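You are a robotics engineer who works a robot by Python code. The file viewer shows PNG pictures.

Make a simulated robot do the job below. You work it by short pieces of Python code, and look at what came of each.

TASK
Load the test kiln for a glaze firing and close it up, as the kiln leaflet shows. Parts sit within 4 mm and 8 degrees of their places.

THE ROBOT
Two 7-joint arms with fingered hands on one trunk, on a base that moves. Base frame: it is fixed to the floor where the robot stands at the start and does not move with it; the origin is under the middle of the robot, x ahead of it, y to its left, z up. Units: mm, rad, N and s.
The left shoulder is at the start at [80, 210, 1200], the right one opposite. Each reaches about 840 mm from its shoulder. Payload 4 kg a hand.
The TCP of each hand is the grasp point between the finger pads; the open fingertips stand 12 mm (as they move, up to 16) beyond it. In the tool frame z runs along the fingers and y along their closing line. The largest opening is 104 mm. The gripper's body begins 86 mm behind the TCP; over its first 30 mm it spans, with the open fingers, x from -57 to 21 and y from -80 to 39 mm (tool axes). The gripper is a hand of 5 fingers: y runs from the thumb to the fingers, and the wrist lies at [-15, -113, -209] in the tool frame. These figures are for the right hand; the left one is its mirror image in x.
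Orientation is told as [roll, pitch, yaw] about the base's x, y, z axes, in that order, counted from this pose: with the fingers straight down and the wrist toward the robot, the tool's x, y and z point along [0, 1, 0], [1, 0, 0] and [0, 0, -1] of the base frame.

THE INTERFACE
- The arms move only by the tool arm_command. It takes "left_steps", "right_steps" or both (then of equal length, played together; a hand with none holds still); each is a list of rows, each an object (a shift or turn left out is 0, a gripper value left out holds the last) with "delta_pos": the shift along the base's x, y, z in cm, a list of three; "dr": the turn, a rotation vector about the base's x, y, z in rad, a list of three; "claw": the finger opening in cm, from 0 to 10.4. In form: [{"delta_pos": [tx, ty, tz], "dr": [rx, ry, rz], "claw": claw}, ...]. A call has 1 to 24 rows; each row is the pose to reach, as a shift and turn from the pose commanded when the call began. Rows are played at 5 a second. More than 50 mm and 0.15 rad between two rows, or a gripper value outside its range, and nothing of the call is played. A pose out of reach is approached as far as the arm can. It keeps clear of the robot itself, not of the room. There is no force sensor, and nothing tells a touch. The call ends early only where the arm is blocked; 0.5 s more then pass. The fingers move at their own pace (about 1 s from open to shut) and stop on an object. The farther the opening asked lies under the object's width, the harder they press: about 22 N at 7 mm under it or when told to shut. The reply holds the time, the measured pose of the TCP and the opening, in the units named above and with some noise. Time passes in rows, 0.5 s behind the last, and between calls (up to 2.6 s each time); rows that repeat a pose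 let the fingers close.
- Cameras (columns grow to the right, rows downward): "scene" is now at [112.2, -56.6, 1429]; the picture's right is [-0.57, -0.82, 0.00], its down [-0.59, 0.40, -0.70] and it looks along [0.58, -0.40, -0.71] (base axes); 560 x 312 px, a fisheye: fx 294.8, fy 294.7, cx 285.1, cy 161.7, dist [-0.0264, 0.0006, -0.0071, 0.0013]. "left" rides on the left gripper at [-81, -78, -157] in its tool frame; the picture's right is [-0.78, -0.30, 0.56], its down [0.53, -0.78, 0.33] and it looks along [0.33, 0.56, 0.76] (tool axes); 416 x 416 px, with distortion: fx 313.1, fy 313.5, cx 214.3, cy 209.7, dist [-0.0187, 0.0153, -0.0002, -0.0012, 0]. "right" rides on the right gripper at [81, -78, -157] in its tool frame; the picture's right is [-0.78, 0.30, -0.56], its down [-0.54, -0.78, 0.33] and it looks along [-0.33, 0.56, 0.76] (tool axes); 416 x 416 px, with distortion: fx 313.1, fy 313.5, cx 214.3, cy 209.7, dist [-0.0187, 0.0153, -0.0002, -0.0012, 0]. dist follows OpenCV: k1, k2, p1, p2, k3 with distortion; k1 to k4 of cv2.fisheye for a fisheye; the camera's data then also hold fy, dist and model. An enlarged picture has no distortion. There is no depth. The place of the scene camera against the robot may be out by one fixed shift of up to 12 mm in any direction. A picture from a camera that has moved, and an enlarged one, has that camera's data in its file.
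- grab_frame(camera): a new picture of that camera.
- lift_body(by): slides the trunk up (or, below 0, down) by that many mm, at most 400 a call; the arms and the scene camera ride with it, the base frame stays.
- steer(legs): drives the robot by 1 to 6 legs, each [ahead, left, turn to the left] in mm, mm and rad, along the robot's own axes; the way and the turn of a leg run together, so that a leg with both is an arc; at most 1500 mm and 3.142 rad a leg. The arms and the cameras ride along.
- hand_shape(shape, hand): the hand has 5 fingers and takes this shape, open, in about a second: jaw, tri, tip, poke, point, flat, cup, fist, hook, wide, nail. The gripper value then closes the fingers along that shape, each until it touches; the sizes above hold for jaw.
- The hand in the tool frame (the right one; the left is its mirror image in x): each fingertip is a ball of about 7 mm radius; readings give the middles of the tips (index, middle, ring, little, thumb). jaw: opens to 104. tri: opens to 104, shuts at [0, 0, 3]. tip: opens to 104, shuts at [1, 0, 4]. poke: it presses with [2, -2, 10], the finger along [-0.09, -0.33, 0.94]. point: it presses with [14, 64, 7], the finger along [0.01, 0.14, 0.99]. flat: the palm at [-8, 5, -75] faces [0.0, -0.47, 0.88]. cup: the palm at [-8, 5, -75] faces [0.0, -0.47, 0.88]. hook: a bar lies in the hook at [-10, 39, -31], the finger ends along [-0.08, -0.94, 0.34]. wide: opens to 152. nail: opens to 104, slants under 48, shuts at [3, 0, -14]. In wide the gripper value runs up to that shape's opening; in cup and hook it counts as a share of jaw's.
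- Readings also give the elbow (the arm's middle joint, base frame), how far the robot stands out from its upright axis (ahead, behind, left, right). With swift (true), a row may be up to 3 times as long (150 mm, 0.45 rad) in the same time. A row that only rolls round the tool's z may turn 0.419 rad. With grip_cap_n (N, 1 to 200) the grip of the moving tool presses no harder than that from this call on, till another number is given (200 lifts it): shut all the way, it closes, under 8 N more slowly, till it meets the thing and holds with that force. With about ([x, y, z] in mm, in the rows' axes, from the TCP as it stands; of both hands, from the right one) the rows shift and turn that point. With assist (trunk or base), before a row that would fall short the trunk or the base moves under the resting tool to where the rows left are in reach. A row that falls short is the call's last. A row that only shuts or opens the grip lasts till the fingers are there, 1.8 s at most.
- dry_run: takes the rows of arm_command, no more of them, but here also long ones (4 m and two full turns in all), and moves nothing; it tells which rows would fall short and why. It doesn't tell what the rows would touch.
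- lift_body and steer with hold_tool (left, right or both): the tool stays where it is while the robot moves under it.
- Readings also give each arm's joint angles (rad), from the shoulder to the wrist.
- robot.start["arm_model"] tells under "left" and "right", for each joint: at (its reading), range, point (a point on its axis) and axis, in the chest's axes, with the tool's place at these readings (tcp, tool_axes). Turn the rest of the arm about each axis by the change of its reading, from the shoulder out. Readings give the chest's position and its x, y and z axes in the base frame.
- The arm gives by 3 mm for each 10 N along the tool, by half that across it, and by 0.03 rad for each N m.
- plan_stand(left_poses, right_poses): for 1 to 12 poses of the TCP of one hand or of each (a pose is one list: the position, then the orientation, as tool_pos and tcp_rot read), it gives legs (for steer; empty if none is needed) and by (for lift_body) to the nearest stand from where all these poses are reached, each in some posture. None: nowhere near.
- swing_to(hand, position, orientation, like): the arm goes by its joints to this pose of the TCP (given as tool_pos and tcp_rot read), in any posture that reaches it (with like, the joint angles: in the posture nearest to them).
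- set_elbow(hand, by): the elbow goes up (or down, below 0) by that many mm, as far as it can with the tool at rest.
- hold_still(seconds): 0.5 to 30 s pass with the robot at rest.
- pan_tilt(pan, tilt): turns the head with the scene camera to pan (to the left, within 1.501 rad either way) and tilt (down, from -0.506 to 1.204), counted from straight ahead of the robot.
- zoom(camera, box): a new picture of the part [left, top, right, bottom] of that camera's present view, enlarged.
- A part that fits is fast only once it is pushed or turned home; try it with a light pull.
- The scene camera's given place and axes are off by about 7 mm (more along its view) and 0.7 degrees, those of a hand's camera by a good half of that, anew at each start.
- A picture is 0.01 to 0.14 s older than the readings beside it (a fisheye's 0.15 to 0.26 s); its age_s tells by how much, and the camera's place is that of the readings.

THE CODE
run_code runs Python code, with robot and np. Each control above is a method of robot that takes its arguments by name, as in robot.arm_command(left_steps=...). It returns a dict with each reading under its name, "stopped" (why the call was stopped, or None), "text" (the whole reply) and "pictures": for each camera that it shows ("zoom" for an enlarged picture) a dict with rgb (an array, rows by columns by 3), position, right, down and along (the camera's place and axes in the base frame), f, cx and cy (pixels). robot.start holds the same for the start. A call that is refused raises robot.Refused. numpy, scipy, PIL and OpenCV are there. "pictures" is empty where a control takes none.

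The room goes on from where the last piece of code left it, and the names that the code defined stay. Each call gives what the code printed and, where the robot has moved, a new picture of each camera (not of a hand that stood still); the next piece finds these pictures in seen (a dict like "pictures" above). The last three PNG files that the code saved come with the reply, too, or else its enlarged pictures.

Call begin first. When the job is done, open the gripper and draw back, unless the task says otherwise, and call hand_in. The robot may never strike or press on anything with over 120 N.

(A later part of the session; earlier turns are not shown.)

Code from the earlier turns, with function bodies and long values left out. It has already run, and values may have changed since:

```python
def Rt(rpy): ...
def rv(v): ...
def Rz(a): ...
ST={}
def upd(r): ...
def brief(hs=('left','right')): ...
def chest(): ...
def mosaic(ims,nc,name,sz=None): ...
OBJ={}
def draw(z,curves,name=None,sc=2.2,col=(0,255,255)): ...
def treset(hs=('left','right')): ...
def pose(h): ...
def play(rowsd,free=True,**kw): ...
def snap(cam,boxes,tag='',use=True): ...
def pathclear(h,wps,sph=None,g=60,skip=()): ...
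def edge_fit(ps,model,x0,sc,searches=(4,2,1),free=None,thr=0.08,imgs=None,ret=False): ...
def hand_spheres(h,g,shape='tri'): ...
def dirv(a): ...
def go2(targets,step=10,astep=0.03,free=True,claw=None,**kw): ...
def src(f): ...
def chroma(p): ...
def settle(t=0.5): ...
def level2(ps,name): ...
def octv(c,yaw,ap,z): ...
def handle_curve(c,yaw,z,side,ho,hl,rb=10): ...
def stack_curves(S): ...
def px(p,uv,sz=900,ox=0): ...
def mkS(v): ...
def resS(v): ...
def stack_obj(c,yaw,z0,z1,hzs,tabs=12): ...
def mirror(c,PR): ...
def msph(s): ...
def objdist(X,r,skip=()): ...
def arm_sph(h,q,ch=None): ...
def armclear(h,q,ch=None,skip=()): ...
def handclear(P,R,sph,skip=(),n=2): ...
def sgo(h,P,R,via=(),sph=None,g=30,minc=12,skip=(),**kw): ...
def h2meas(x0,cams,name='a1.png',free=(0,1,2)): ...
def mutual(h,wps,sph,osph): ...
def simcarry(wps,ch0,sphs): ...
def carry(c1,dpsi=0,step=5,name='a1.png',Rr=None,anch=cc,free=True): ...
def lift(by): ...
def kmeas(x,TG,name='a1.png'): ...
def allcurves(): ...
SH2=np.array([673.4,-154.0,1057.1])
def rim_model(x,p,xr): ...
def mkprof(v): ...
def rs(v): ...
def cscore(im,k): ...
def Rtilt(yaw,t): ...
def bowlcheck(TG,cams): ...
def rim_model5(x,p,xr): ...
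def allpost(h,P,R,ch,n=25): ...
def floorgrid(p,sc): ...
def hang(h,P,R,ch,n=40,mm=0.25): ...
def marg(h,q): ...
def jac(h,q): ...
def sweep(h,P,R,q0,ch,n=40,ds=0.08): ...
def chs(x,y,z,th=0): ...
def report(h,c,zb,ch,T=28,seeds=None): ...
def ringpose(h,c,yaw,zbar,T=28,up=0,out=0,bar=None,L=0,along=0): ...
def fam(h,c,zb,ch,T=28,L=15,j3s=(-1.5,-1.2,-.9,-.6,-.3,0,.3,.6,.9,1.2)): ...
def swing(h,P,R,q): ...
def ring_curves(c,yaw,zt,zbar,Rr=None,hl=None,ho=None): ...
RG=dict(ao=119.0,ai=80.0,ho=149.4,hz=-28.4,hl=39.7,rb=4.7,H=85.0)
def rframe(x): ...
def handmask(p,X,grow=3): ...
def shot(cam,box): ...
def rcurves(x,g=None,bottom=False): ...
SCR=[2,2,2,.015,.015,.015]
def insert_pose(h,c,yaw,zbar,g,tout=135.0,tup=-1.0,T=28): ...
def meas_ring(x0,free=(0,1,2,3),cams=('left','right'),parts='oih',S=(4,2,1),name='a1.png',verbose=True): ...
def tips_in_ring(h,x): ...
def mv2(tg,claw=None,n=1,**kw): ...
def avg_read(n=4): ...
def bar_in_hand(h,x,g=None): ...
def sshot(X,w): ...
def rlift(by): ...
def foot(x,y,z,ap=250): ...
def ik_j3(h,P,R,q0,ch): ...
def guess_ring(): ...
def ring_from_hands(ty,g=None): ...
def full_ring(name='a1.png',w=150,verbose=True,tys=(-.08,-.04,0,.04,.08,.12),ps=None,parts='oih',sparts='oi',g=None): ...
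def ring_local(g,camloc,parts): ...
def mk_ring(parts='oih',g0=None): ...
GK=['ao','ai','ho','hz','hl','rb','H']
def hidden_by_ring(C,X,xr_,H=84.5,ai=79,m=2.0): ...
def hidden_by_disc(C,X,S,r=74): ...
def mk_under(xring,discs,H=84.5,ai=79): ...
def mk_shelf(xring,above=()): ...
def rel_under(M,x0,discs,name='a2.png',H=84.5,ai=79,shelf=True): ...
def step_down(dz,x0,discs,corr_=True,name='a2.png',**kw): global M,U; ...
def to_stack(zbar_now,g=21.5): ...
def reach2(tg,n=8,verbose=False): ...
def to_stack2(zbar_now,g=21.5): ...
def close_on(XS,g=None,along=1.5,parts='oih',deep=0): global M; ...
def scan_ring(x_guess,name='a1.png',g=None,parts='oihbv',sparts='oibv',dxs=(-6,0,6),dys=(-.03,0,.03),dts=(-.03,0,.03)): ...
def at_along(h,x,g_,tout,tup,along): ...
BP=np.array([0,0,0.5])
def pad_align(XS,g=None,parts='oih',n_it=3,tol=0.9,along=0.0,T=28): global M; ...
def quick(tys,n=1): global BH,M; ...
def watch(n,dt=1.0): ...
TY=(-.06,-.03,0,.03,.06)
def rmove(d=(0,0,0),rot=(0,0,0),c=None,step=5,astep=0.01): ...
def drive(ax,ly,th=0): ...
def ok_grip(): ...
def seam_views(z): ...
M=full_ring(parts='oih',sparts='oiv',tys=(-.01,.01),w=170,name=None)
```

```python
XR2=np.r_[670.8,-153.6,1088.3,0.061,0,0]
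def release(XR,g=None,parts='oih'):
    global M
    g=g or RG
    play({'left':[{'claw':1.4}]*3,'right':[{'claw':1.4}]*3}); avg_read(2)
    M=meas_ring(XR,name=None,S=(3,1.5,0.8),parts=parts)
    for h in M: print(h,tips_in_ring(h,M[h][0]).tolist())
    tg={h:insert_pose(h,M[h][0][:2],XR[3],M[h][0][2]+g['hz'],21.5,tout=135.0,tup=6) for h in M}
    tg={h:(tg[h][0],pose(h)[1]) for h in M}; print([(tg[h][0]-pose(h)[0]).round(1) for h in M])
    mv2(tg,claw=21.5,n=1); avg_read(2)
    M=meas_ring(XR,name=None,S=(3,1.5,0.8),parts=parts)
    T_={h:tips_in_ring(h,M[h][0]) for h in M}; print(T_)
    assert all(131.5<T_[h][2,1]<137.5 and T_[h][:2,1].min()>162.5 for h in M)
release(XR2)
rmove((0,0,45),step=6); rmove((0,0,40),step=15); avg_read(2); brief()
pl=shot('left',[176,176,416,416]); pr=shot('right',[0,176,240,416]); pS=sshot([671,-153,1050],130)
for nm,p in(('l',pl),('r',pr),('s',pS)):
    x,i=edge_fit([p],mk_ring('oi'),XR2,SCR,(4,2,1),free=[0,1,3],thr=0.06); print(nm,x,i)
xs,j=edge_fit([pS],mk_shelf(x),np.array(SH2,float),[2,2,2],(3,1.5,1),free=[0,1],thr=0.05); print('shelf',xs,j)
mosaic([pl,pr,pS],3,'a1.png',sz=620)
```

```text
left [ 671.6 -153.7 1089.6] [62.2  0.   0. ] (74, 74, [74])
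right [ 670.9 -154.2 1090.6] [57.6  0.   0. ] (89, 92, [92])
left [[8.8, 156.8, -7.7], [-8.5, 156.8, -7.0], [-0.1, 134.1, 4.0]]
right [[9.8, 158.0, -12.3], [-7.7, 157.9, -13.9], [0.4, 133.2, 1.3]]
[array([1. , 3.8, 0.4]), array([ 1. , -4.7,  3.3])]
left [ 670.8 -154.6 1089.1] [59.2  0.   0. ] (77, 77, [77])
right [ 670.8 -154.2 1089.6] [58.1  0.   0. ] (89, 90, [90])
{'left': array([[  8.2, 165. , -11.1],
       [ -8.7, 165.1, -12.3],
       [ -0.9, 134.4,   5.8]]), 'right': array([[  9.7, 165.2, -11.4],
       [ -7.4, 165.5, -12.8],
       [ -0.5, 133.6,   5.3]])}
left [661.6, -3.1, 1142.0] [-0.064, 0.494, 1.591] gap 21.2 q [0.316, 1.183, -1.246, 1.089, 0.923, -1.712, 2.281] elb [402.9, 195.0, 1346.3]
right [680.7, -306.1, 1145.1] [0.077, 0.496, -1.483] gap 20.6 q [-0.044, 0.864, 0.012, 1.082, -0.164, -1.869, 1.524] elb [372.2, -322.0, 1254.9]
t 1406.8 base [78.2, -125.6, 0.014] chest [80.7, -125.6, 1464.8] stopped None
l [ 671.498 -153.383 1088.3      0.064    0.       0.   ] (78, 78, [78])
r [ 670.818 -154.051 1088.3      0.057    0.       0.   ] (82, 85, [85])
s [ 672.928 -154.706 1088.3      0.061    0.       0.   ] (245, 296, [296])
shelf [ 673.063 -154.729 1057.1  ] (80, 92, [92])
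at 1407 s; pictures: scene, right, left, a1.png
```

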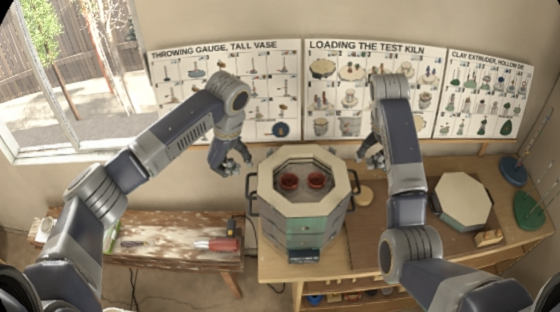

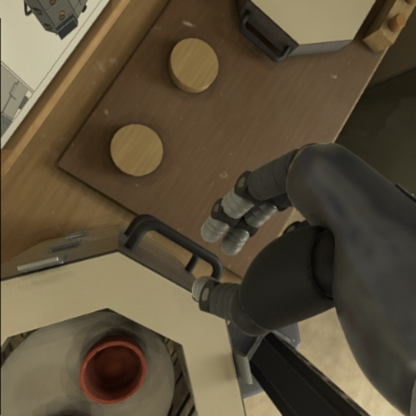

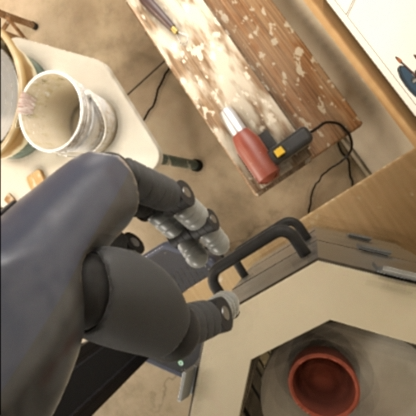

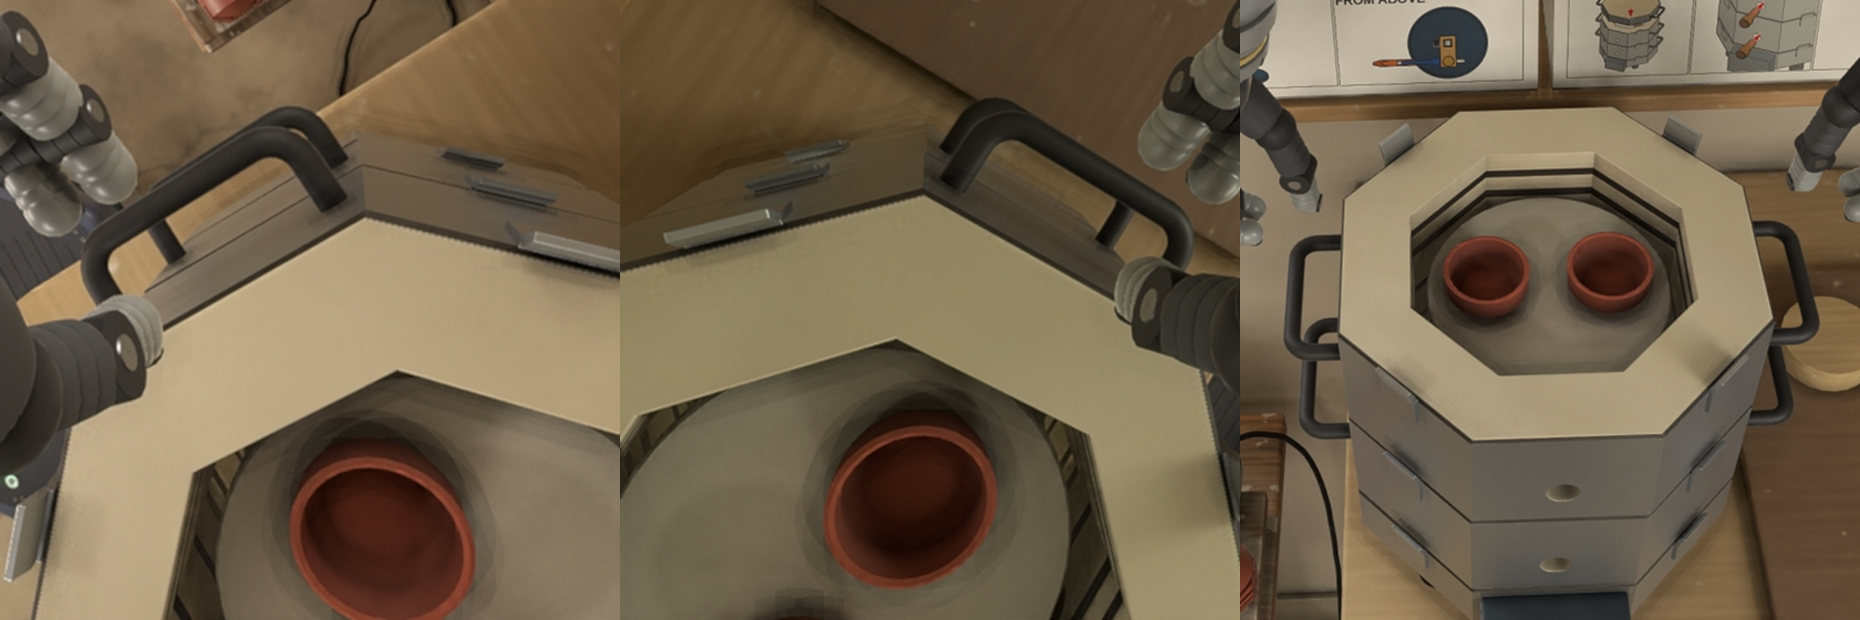

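```python
OBJ['rings']=stack_obj((730,-759),0.062,860,901.5,[882],tabs=0); OBJ['ring1']=stack_obj((671,-153.7),0.058,919,1088.5,[974,1058.5])
def insert_pose(h,c,yaw,zbar,g,tout=135.0,tup=-1.0,T=28,L=0):
    sd=1 if h=='left' else -1; o=dirv(yaw+sd*np.pi/2); R=rv(-dirv(yaw+np.pi/2)*np.radians(L))@Rt((0,0,yaw+sd*np.pi/2))@rv([np.radians(T),0,0])
    return np.r_[c[0],c[1],zbar+tup]+o*tout-R@np.array([0,-g/2-7.3,3.2]),R
b=np.array(ST['robot x, y, heading']); d=Rz(-b[2])[:2,:2]@(np.array([78,-385])-b[:2]); drive(d[0],d[1],-b[2]); settle(); treset()
b=np.array(ST['robot x, y, heading']); c=np.array([730.,-759.])+b[:2]-[238,-452.6]
tg={h:insert_pose(h,c,0.062+b[2],1463-405,18,L=4) for h in('left','right')}
mid={h:(pose(h)[0]+(tg[h][0]-pose(h)[0])*[.4,.4,0],pose(h)[1]) for h in tg}
for h in tg:
    pc=pathclear(h,[mid[h],tg[h]],g=22); print(h,tg[h][0].round(0),pc); assert pc[0]>15
assert reach2(tg)
go2([mid,tg],step=20); brief()
assert ST['right_elbow'][1]>-750
drive(238-b[0],0); b=np.array(ST['robot x, y, heading']); drive(238-b[0],-451-b[1],-b[2]); avg_read(2); brief()
for h in tg: print(armclear(h,np.array(ST[h+'_joint angles'])),handclear(*pose(h),hand_spheres(h,22)))
upd(robot.pan_tilt(pan=-0.6,tilt=0.95)); settle()
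```

```text
left [ 558. -541. 1052.] (34.4, 'ring1')
right [ 576. -842. 1052.] (64.4, 'cabinet')
note right reading off by [ 0.416 -3.697 -0.285] [ 0.431  1.844 -4.325]
left [556.1, -541.6, 1052.9] [-0.08, 0.485, 1.594] gap 21.2 q [-0.442, 1.107, -1.218, 0.693, 0.883, -1.538, 2.744] elb [400.9, -271.0, 1320.6]
right [576.2, -846.1, 1051.9] [0.077, 0.488, -1.479] gap 20.6 q [0.508, 0.67, 0.113, 1.086, -0.15, -1.599, 0.902] elb [302.9, -674.6, 1219.7]
t 1414.1 base [74.4, -385.4, -0.002] chest [77.0, -386.3, 1464.2] stopped None
left [723.8, -614.4, 1053.7] [-0.08, 0.488, 1.594] gap 21.2 q [-0.447, 1.108, -1.216, 0.689, 0.885, -1.538, 2.744] elb [565.7, -343.4, 1324.7]
right [741.9, -916.6, 1052.6] [0.08, 0.489, -1.479] gap 20.4 q [0.51, 0.67, 0.115, 1.086, -0.15, -1.599, 0.901] elb [469.7, -748.0, 1218.7]
t 1418.2 base [239.9, -452.2, 0.001] chest [244.0, -455.9, 1464.1] stopped None
(154, 'leaflet') [(63, 'leaflet'), (136, 'rings')]
(19, 'cabinet') [(12, 'cabinet'), (63, 'leaflet')]
at 1420 s; pictures: scene, right, left
```

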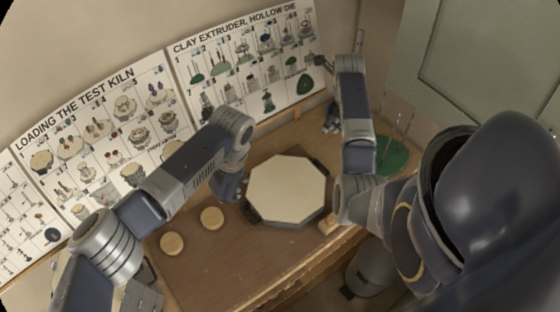

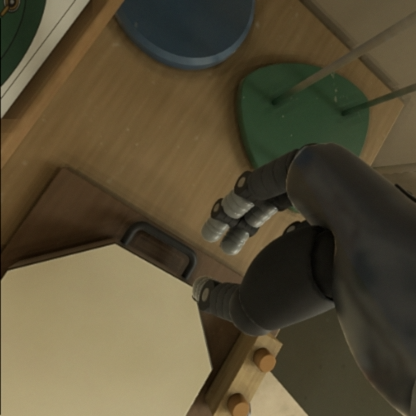

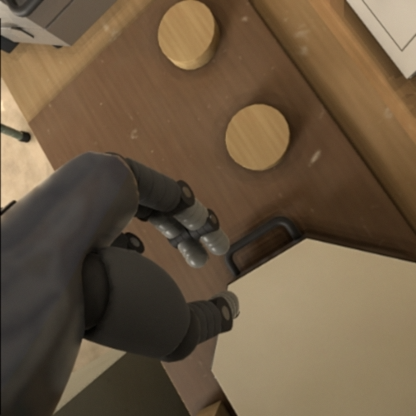

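```python
rlift(-100); avg_read(2)
RG_ring=dict(RG); RG.update(hz=-19.5,H=41.0)
XL=np.r_[730,-759,901.5,0.062,0,0]
pl=shot('left',[176,176,416,416]); pr=shot('right',[0,176,240,416]); pS=sshot([730,-759,890],130)
for nm,ps,parts in(('hands',[pl,pr],'oh'),('scene',[pS],'ohb')):
    x,i=edge_fit(ps,mk_ring('o'),XL,SCR,(5,2.5,1.2),free=[0,1,2,3],thr=0.06); print(nm,x,i)
    x2,i=edge_fit(ps,mk_ring(parts),np.r_[x,[RG[k] for k in GK]],SCR+[1]*7,(3,1.5,1.0),free=[0,1,2,3,8,9,10,11]+([12] if 'b' in parts else []),thr=0.04); print('   ',x2,i)
    if nm=='hands': xh=x2
mosaic([draw(pl,rcurves(xh[:6]),sc=1.5),draw(pr,rcurves(xh[:6]),sc=1.5),draw(pS,rcurves(x2[:6],bottom=True),sc=624/560)],3,'a1.png')
for h in('left','right'): print(armclear(h,np.array(ST[h+'_joint angles'])),handclear(*pose(h),hand_spheres(h,22)))
```

```text
hands [ 728.851 -757.366  899.251    0.061    0.       0.   ] (54, 55, [24, 31])
    [ 728.52  -757.519  899.353    0.065    0.       0.     118.8     80.     149.412  -22.184   40.542    4.635   41.   ] (116, 119, [52, 67])
scene [ 730.566 -759.012  902.688    0.066    0.       0.   ] (115, 122, [122])
    [ 730.448 -758.844  902.909    0.069    0.       0.     118.8     80.     149.149  -20.11    39.769    4.64    37.758] (226, 246, [246])
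(89, 'ring1') [(36, 'leaflet'), (46, 'rings')]
(44, 'cabinet') [(37, 'leaflet'), (38, 'cabinet')]
at 1423 s; pictures: scene, right, left, a1.png
```

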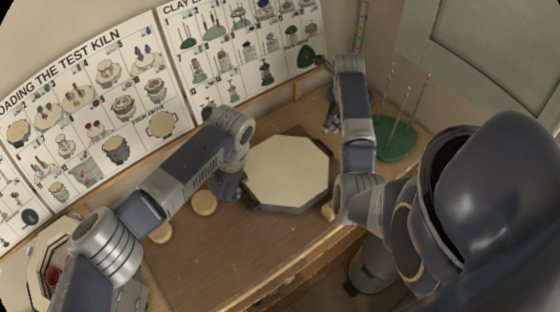

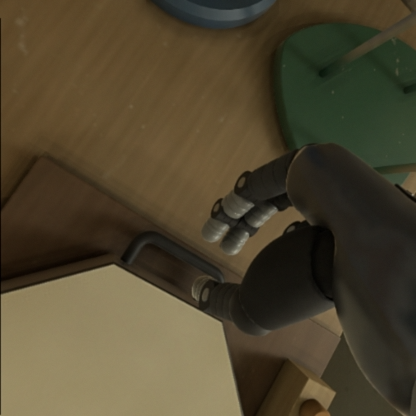

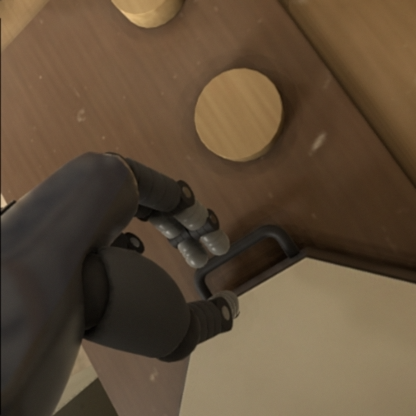

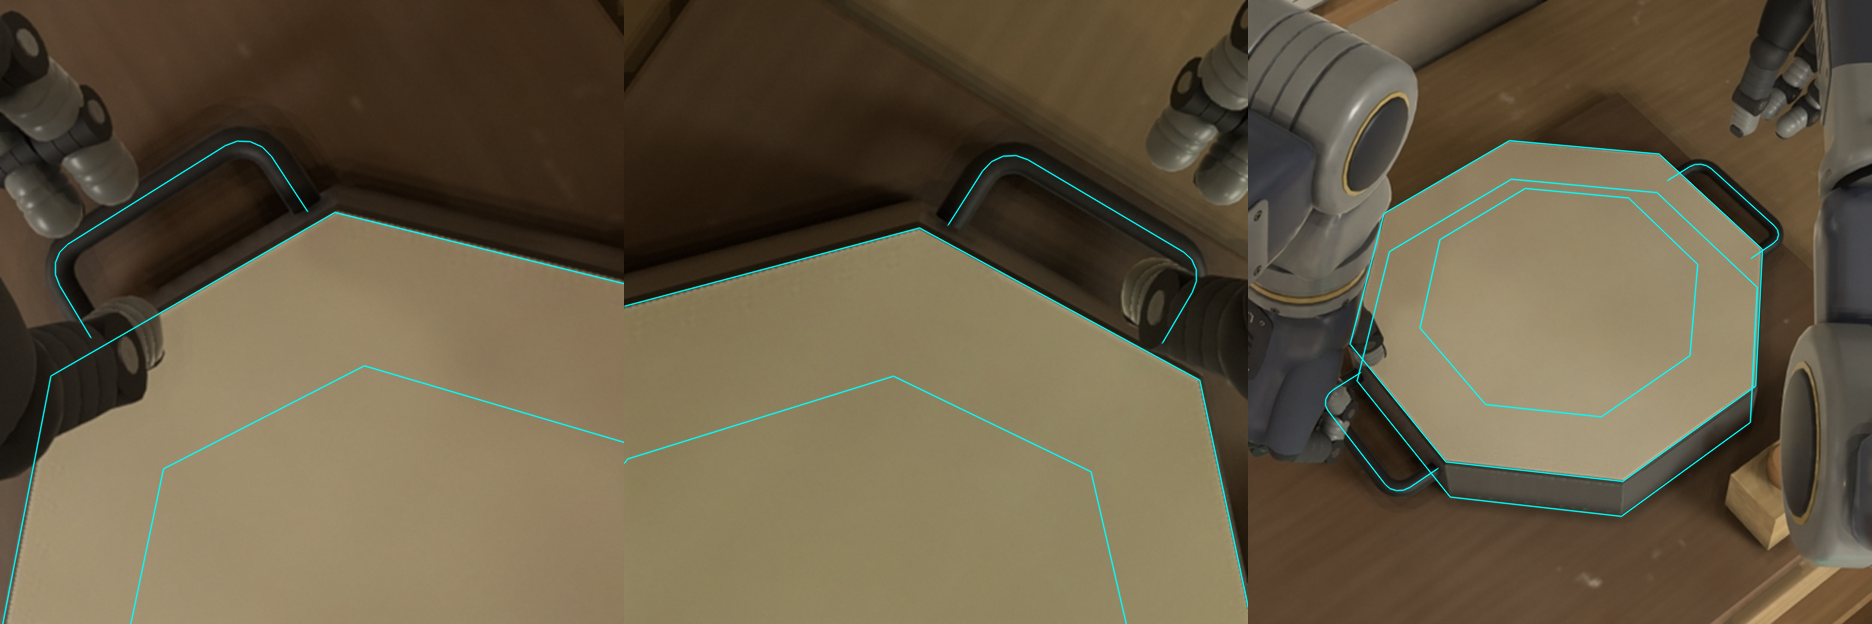

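```python
RG.update(hz=-20.0,H=40.0); XL=np.r_[729,-758,901.3,0.064,0,0]; yr=0.064; LL_=4
play({'left':[{'claw':1.75}]*2,'right':[{'claw':1.75}]*2})
def mlid(name=None,free=(0,1,3)):
    global M
    avg_read(2); M=meas_ring(XL,free=free,parts='oh',S=(4,2,1),name=name)
    for h in M: print(h,tips_in_ring(h,M[h][0]).tolist())
mlid()
tg={h:insert_pose(h,M[h][0][:2],yr,881.3,17.5,tout=135.5,tup=78,L=LL_) for h in M}; print([(tg[h][0]-pose(h)[0]).round(1) for h in M])
for h in tg:
    P,R=insert_pose(h,M[h][0][:2],yr,881.3,17.5,tout=135.3,tup=3,L=LL_); print(h,handclear(P,R,hand_spheres(h,18),skip=('rings',)),armclear(h,np.array(ST[h+'_joint angles']),(chest()[0]-[0,0,75],chest()[1])))
mv2(tg,n=3); rlift(-48); mlid('a1.png',free=(0,1,2,3))
```

```text
left [ 730.  -757.3  901.3] [72.7  0.   0. ] (51, 52, [52])
right [ 728.5 -757.8  901.3] [67.8  0.   0. ] (64, 66, [66])
left [[13.4, 156.3, 61.2], [-3.6, 157.2, 60.3], [5.0, 128.2, 77.7]]
right [[12.1, 172.0, 61.1], [-5.6, 172.1, 59.3], [2.2, 143.3, 75.9]]
[array([-3.6,  6.7,  1.7]), array([-3.4,  8.5,  1.8])]
left [(21, 'leaflet'), (21, 'stand2')] (38, 'ring1')
right [(22, 'leaflet'), (99, 'cabinet')] (102, 'p1')
left [ 729.2 -757.9  901.1] [70.1  0.   0. ] (53, 53, [53])
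right [ 729.5 -758.   901.8] [69.2  0.   0. ] (54, 54, [54])
left [[10.7, 162.2, 15.8], [-6.4, 163.0, 14.9], [2.3, 134.1, 32.3]]
right [[9.5, 162.4, 14.7], [-8.1, 162.7, 12.9], [-0.6, 133.8, 29.6]]
at 1428 s; pictures: scene, right, left, a1.png
```

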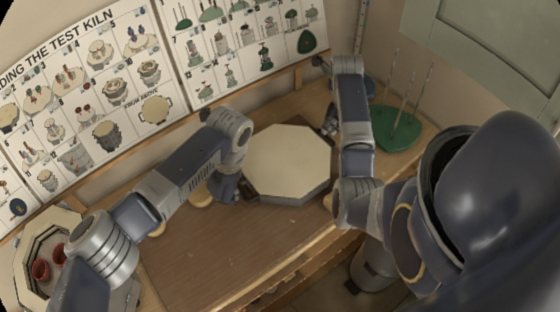

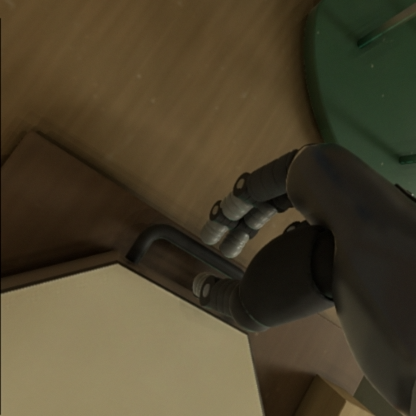

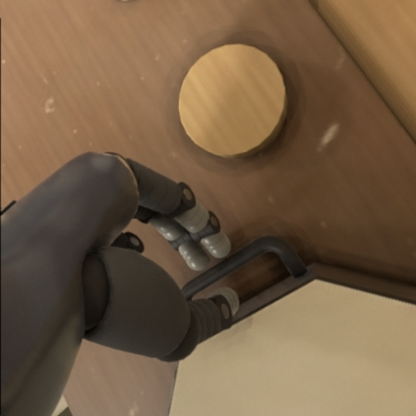

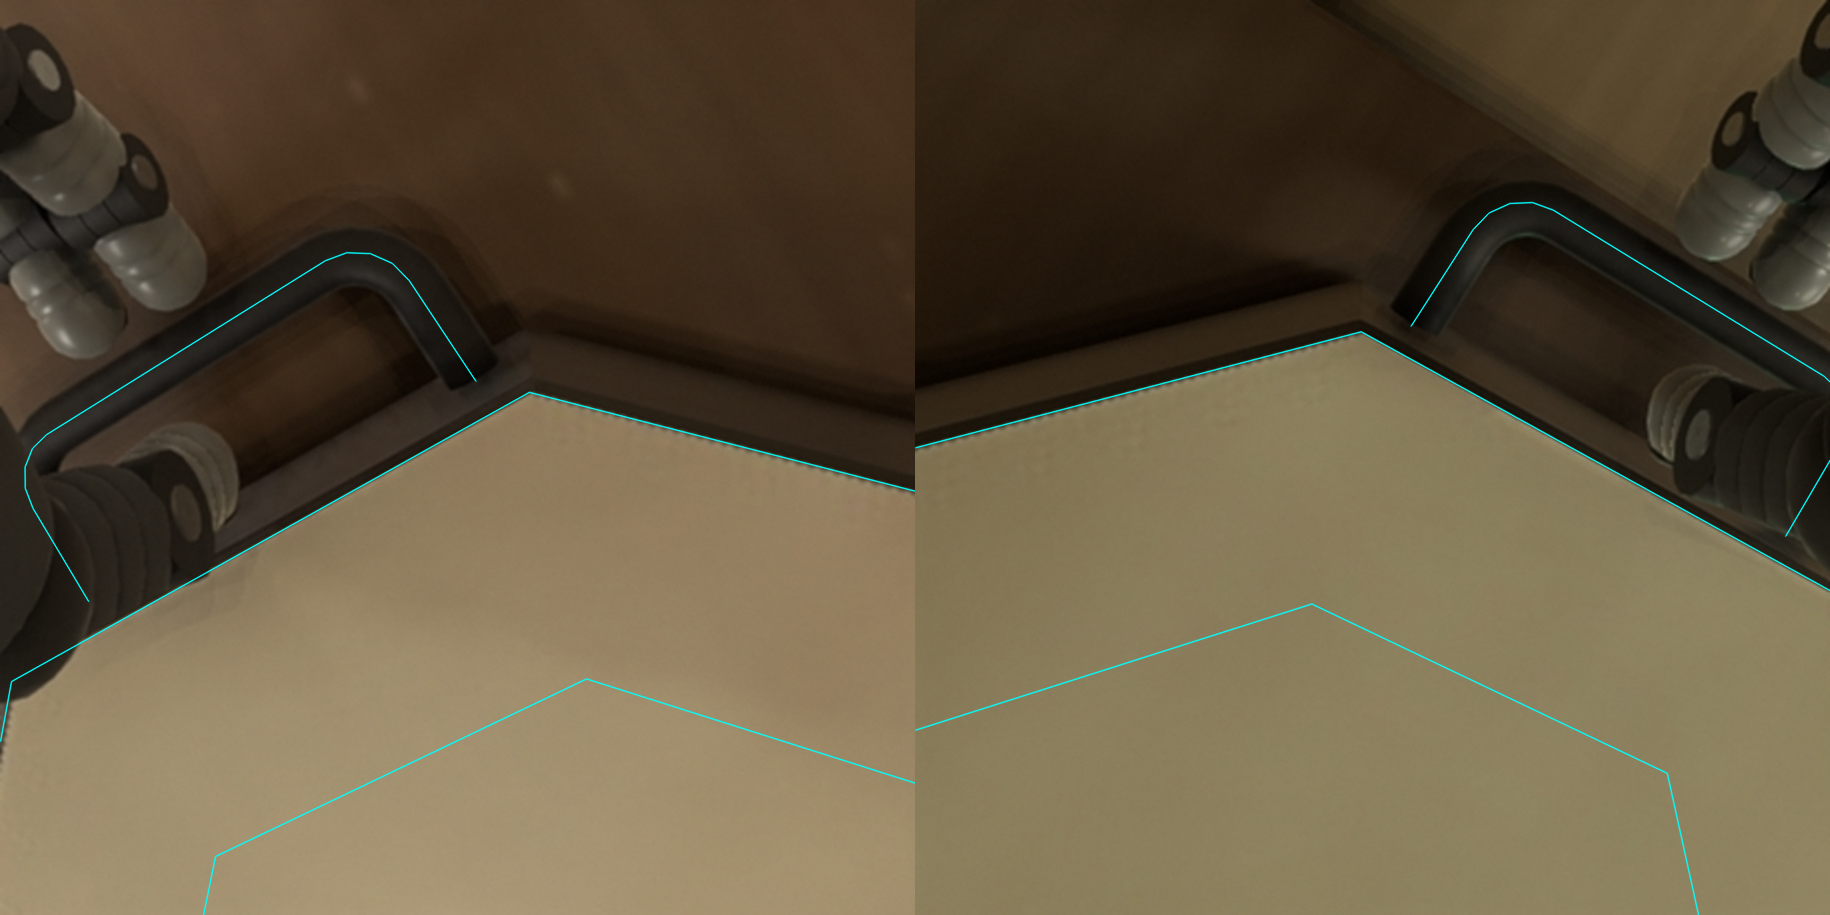

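```python
yr=0.068
tg={h:insert_pose(h,M[h][0][:2],yr,M[h][0][2]-20,17.5,tout=135.8,tup=9,L=LL_) for h in M}; print([(tg[h][0]-pose(h)[0]).round(1) for h in M])
mv2(tg,n=6); mlid(free=(0,1,2,3))
def pad_align(XS,parts='oih',n_it=3,tol=0.9,along=0.0,L=0,claw=None):
    global M
    for it in range(n_it):
        tg={h:ringpose(h,M[h][0][:2],yr,M[h][0][2]+RG['hz'],bar=BP,along=along,L=L) for h in M}; d={h:tg[h][0]-pose(h)[0] for h in M}; print('need',[d[h].round(1) for h in M])
        mvs={h:tg[h] for h in M if np.linalg.norm(d[h])>tol or (claw and it==0)}
        if not mvs: break
        mv2(mvs,n=int(max(np.linalg.norm(d[h]) for h in M)/4)+1,claw=claw if it==0 else None); avg_read(2); M=meas_ring(XS,name=None,S=(3,1.5,0.8),parts=parts,verbose=False)
        print([(M[h][0][:3].round(1),bar_in_hand(h,M[h][0])) for h in M])
BP=np.array([0,0.5,0.2]); XL=np.r_[729.3,-758,901.4,yr,0,0]
pad_align(XL,parts='oh',L=LL_,claw=13.5)
mlid('a1.png',free=(0,1,2,3)); brief()
```

```text
[array([ -1.5,   1.2, -21.9]), array([  0.3,  -1.1, -20.8])]
left [ 728.2 -758.2  900.7] [64.5  0.   0. ] (54, 57, [57])
right [ 727.3 -758.3  901.3] [69.4  0.   0. ] (49, 54, [54])
left [[9.9, 163.2, -4.8], [-7.2, 163.7, -5.6], [2.0, 134.9, 11.7]]
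right [[9.6, 163.5, -6.0], [-8.0, 163.9, -7.9], [-0.9, 134.9, 8.7]]
need [array([-1.8, -2. , -5.3]), array([-0.2,  2.4, -3.8])]
[(array([ 729.3, -758. ,  900.6]), array([ 0. , -0.5,  1.3])), (array([ 728.7, -758. ,  901.2]), array([-0.8,  0.9, -0.1]))]
need [array([-0.4, -1.3, -0.5]), array([-1.4, -0.7,  0.1])]
[(array([ 728.7, -757.6,  900.6]), array([-1.6,  1.2, -0.1])), (array([ 728.6, -758.6,  900.8]), array([ 1.3, -0.4,  0.6]))]
need [array([1., 1., 0.]), array([1.5, 1. , 0.2])]
[(array([ 729.6, -758.6,  900.5]), array([-0.2, -0.3, -0.2])), (array([ 728.6, -758. ,  900.7]), array([0. , 0.8, 0.5]))]
left [ 729.6 -758.6  900.6] [66.5  0.   0. ] (52, 60, [60])
right [ 728.6 -758.   900.5] [69.3  0.   0. ] (54, 57, [57])
left [[8.7, 160.3, -9.6], [-8.7, 159.3, -10.8], [-0.6, 134.3, 4.0]]
right [[9.3, 159.7, -8.5], [-8.2, 159.4, -9.9], [-0.7, 134.8, 5.6]]
left [719.3, -609.0, 880.2] [-0.085, 0.488, 1.604] gap 12.8 q [-0.449, 1.065, -1.22, 0.674, 0.86, -1.492, 2.754] elb [561.3, -341.9, 1164.5]
right [738.7, -906.3, 881.3] [0.08, 0.492, -1.471] gap 15.0 q [0.494, 0.625, 0.117, 1.079, -0.145, -1.546, 0.911] elb [461.5, -740.7, 1061.7]
t 1437.0 base [239.9, -452.1, 0.001] chest [242.9, -456.7, 1316.4] stopped None
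at 1437 s; pictures: scene, right, left, a1.png
```

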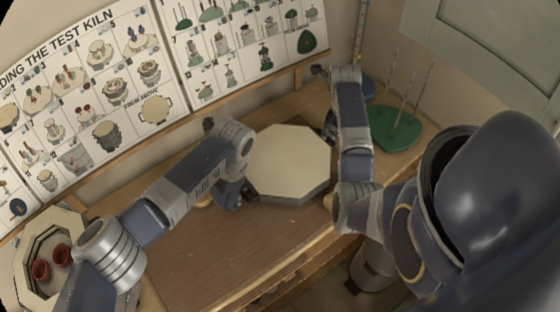

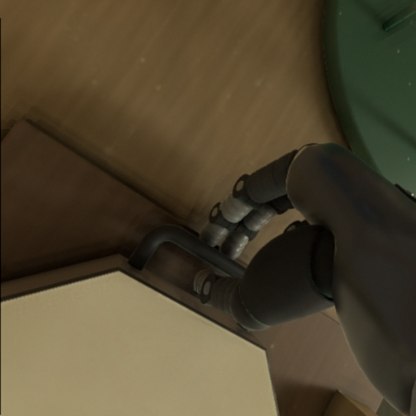

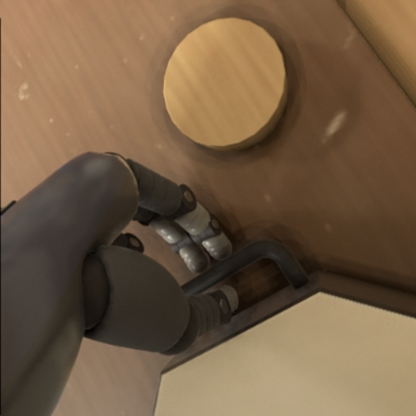

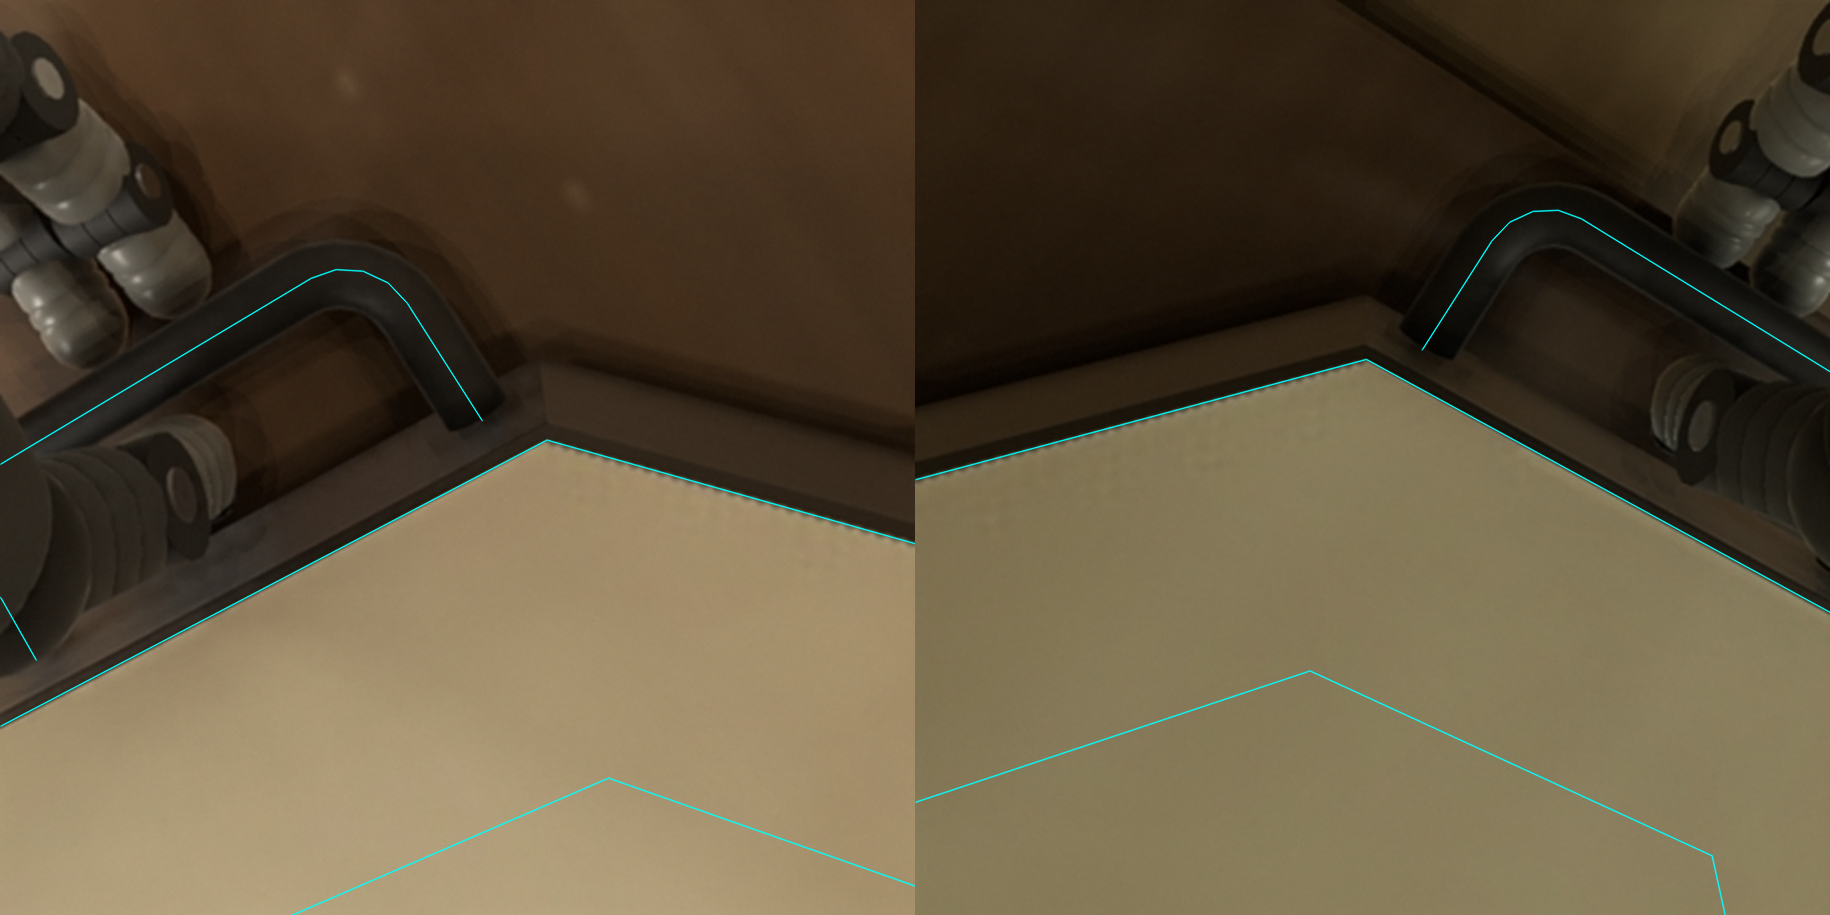

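```python
play({'left':[{'claw':0.9}]*2,'right':[{'claw':0.9}]*2}); 
play({'left':[{'claw':0.1}]*3,'right':[{'claw':0.1}]*3},grip_cap_n=30); avg_read(3)
M=meas_ring(XL,S=(3,1.5,0.8),name=None,parts='oh')
for h in M: print(h,ST[h+'_finger_gap'],ST[h+'_fingertips'],'bar',bar_in_hand(h,M[h][0]))
BH={h:bar_in_hand(h,M[h][0]) for h in('left','right')}; Pb={h:pose(h)[0] for h in BH}
def quick(tys,n=1,name=None):
    global M,BH
    for k in range(n):
        avg_read(2); M=full_ring(parts='ohbv',sparts='ohbv',tys=tys,name=name,verbose=False); b={h:bar_in_hand(h,M[h][0]) for h in('left','right')}
        print(ST['t'],M['both'][0][:3].round(1),(M['both'][0][3:]*1000).round(0),'pitch l,r,s',[round(M[k][0][5]*1000) for k in('left','right','scene')],b['left'],b['right'],ST['left_finger_gap'],ST['right_finger_gap'])
        if all(np.linalg.norm(b[h]-BH[h])<3 for h in b): BH={h:(b[h]+BH[h])/2 for h in b}
if all(-4<BH[h][2]<3.5 and ST[h+'_finger_gap']>3 for h in BH):
    rmove((0,0,8),step=1.5); quick(TY); print([(pose(h)[0]-Pb[h]).round(1) for h in BH])
    if abs(M['scene'][0][5])<0.04:
        rmove((0,0,10),step=1.5); quick(TY,2,name='a1.png')
    else: quick(TY,1,name='a1.png')
```

```text
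left [ 729.2 -757.   902. ] [69.9  0.   0. ] (46, 47, [47])
right [ 728.9 -759.   901.6] [71.2  0.   0. ] (42, 46, [46])
left 8.2 [[-9.9, 8.3, 1.9], [8.0, 7.9, 1.6], [24.9, -3.5, -64.6], [37.0, -5.7, -71.6], [-1.4, -8.7, 2.3]] bar [-0.9  1.2 -3.8]
right 6.7 [[6.0, 7.8, 4.0], [-9.7, 7.3, 1.7], [-24.9, -4.6, -64.5], [-36.7, -5.3, -70.1], [0.1, -7.4, 1.9]] bar [ 0.6  2.7 -4.8]
at 1441 s; pictures: scene, right, left, 3171_zoom.png, 3172_zoom.png
```

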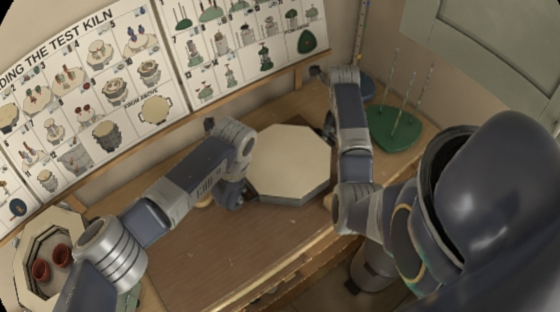

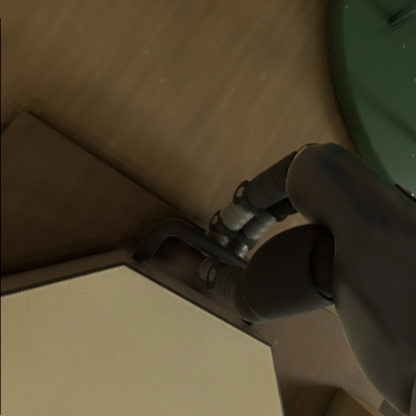

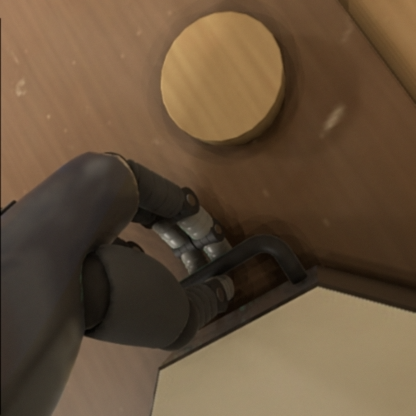

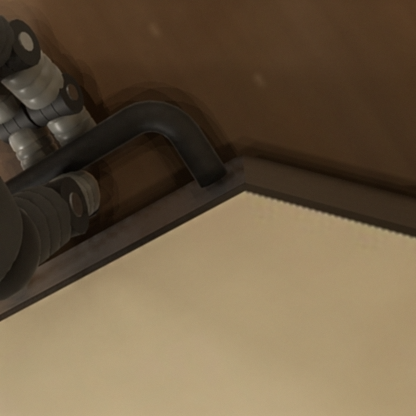

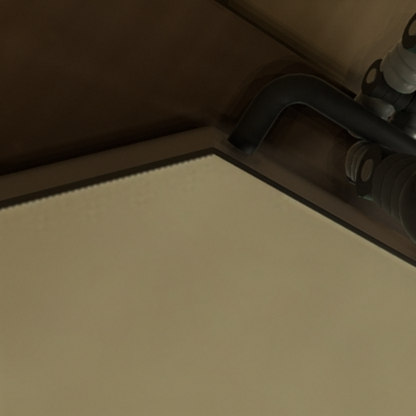

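```python
rmove((0,0,6),step=1.5); quick(TY); print([(pose(h)[0]-Pb[h]).round(1) for h in BH])
if abs(M['scene'][0][5])<0.035:
    rmove((0,0,8),step=1.5); quick(TY,2,name='a1.png')
else: quick(TY,1,name='a1.png')
print(ST['left_fingertips'],ST['right_fingertips'])
```

```text
1442.7 [ 728.7 -758.2  901.2] [59. -0.  1.] pitch l,r,s [7, 6, -71] [-1.9  1.7 -2.5] [ 0.4  3.  -4.3] 7.7 6.2
[array([ 0.3, -0.4,  4.8]), array([-1. , -0.2,  4.8])]
1443.8 [ 728.1 -758.3  901.2] [ 60.  -2. -26.] pitch l,r,s [-20, -22, -62] [-1.8  1.7 -2.5] [ 0.5  2.6 -5.1] 7.6 6.2
[[-9.4, 9.6, 1.7], [8.0, 7.9, 1.6], [24.9, -3.5, -64.6], [37.0, -5.7, -71.6], [-1.4, -8.7, 2.3]] [[8.1, 8.1, 2.3], [-9.7, 7.3, 1.7], [-24.9, -4.6, -64.5], [-36.7, -5.3, -70.1], [0.2, -5.8, 1.2]]
at 1444 s; pictures: scene, right, left, a1.png
```

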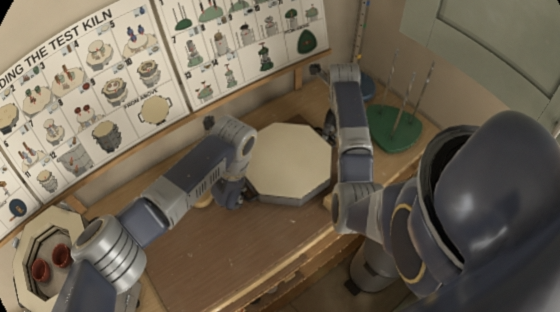

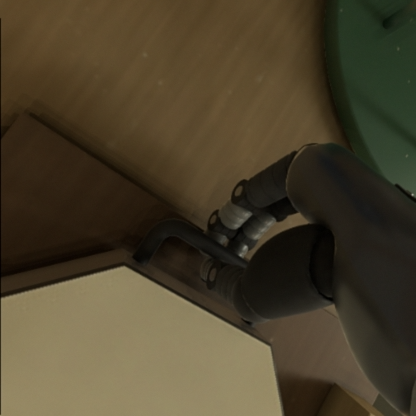

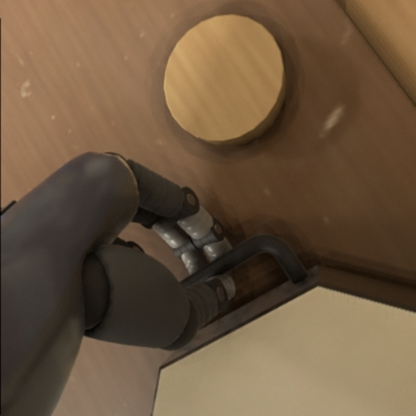

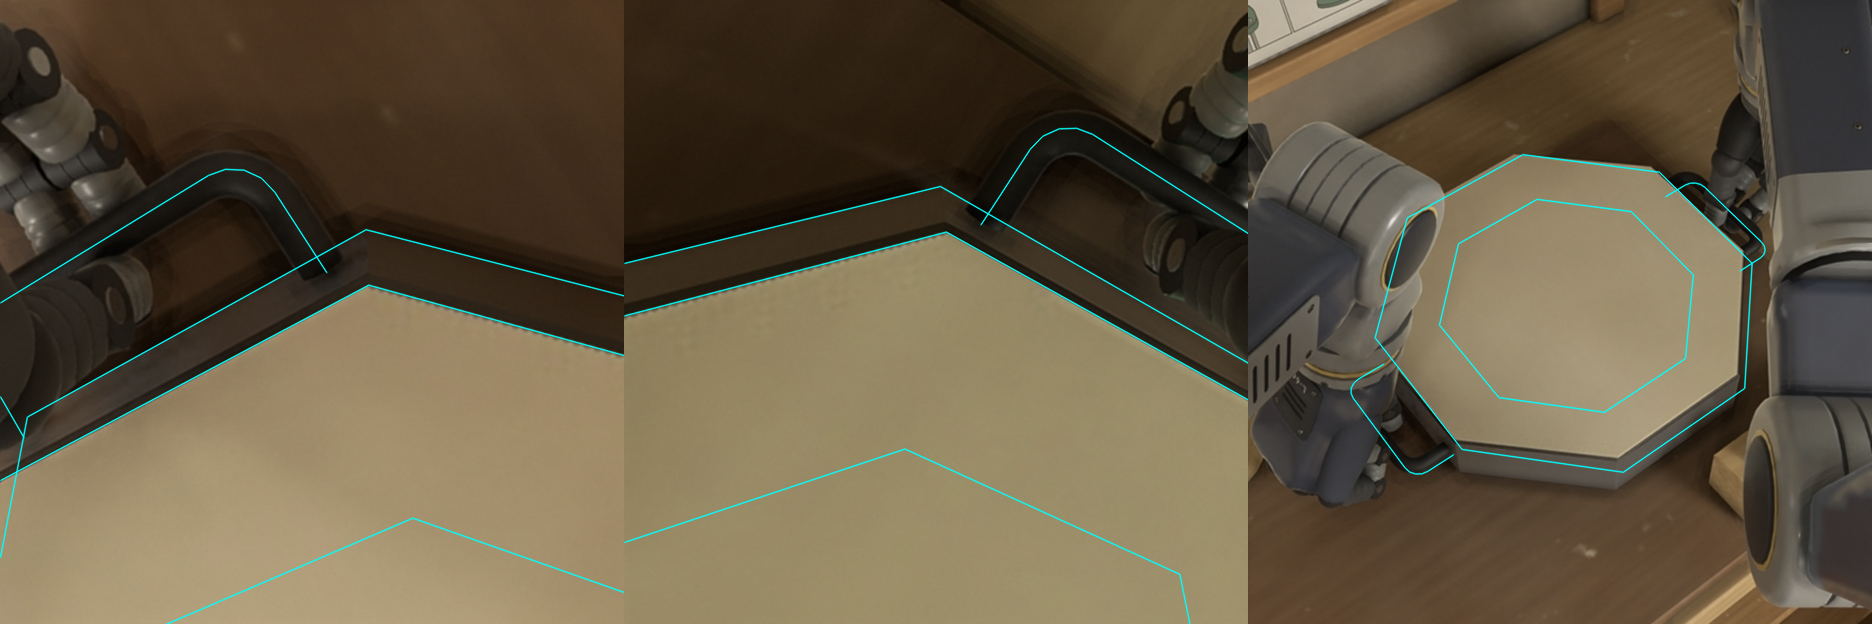

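```python
def quick(tys,n=1,name=None):
    global M,BH
    for k in range(n):
        avg_read(2); x0=ring_from_hands(0)
        pl,pr,pS=shot('left',[176,176,416,416]),shot('right',[0,176,240,416]),sshot(x0[:3]-[0,0,10],140); best=None
        for ty in tys:
            x,i=edge_fit([pS],mk_ring('o'),ring_from_hands(ty)+[1.5,-.8,.5,0,0,0],SCR,(5,2.5,1.2),thr=0.06)
            if best is None or i[0]>best[1][0]: best=(x,i)
        xs,i0=edge_fit([pS],mk_ring('oh'),best[0],SCR,(2,1),thr=0.05); M={'scene':(xs,pS)}; inl=[i0[:2]]
        for h,p in(('left',pl),('right',pr)):
            x,i=edge_fit([p],mk_ring('oh'),ring_from_hands(xs[5]),SCR,(3,1.5,0.8),thr=0.05,free=[0,1,2,3,5]); M[h]=(x,p); inl.append(i[:2])
        M['both']=((M['left'][0]+M['right'][0])/2,None); b={h:bar_in_hand(h,M[h][0]) for h in('left','right')}
        print(ST['t'],M['both'][0][:3].round(1),(M['both'][0][3:]*1000).round(0),'scene',xs[:3].round(1),(xs[3:]*1000).round(0),'pitch l,r',[round(M[k][0][5]*1000) for k in('left','right')],b['left'],b['right'],ST['left_finger_gap'],ST['right_finger_gap'],inl)
        if all(np.linalg.norm(b[h]-BH[h])<3 for h in b): BH={h:(b[h]+BH[h])/2 for h in b}
    if name: mosaic([draw(pl,rcurves(M['left'][0],bottom=True),sc=1.5),draw(pr,rcurves(M['right'][0],bottom=True),sc=1.5),draw(pS,rcurves(xs),sc=624/560)],3,name)
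quick(TY,1,name='a1.png')
```

```text
1444.8 [ 728.5 -758.4  905.5] [ 61.  -2. -14.] scene [ 729.2 -759.   909.1] [68.  3. -6.] pitch l,r [4, -32] [-1.1  1.9 -2. ] [ 0.8  2.7 -5.1] 7.6 6.2 [(111, 113), (53, 55), (43, 46)]
at 1445 s; pictures: scene, a1.png
```

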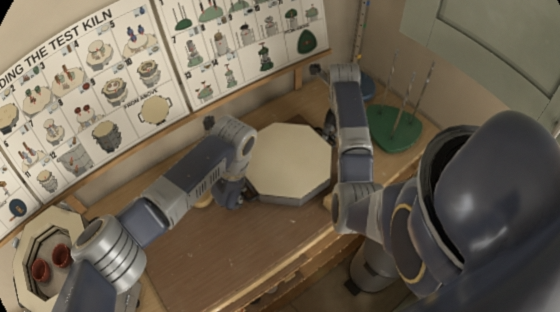

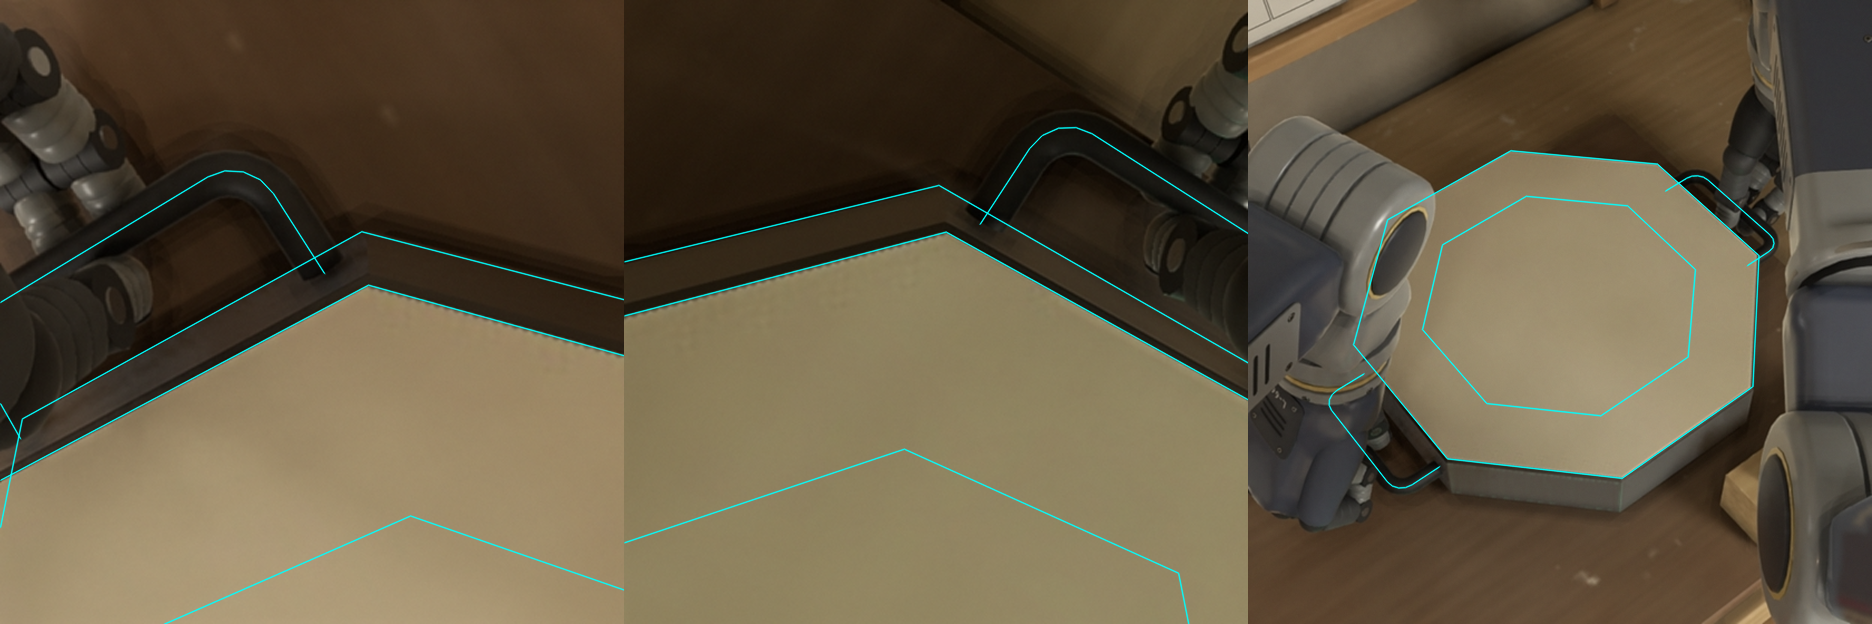

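```python
rmove((0,0,14),step=2); quick(TY); settle(5); quick(TY); settle(5); quick(TY,name='a1.png'); print(ST['left_fingertips'],ST['right_fingertips'])
```

```text
1447.4 [ 728.2 -757.7  919.8] [ 70.  -2. -22.] scene [ 729.  -758.2  922.9] [ 72.   5. -15.] pitch l,r [-18, -26] [-1.3  1.8 -2.3] [ 0.7  2.4 -5. ] 7.6 5.7 [(110, 115), (56, 56), (50, 52)]
1453.5 [ 728.3 -757.7  919.5] [67. -5.  4.] scene [ 729.3 -758.3  922.6] [69.  2. 12.] pitch l,r [7, 2] [-1.3  1.8 -1.9] [-0.3  2.3 -4.8] 7.6 5.6 [(111, 115), (55, 56), (51, 51)]
1459.5 [ 727.8 -757.6  920. ] [71. -5. -5.] scene [ 728.8 -758.3  922.5] [73.  0. -2.] pitch l,r [-2, -9] [-0.4  2.  -2. ] [ 0.2  1.8 -5.7] 7.5 5.3 [(109, 115), (56, 56), (52, 52)]
[[-8.0, 8.7, 2.8], [10.3, 8.1, 1.8], [24.9, -3.5, -64.6], [37.0, -5.7, -71.6], [-1.4, -8.7, 2.3]] [[7.5, 6.4, 2.5], [-9.2, 5.8, 1.8], [-24.9, -4.6, -64.5], [-36.7, -5.3, -70.1], [-1.2, -6.6, 0.5]]
at 1459 s; pictures: scene, right, left, a1.png
```

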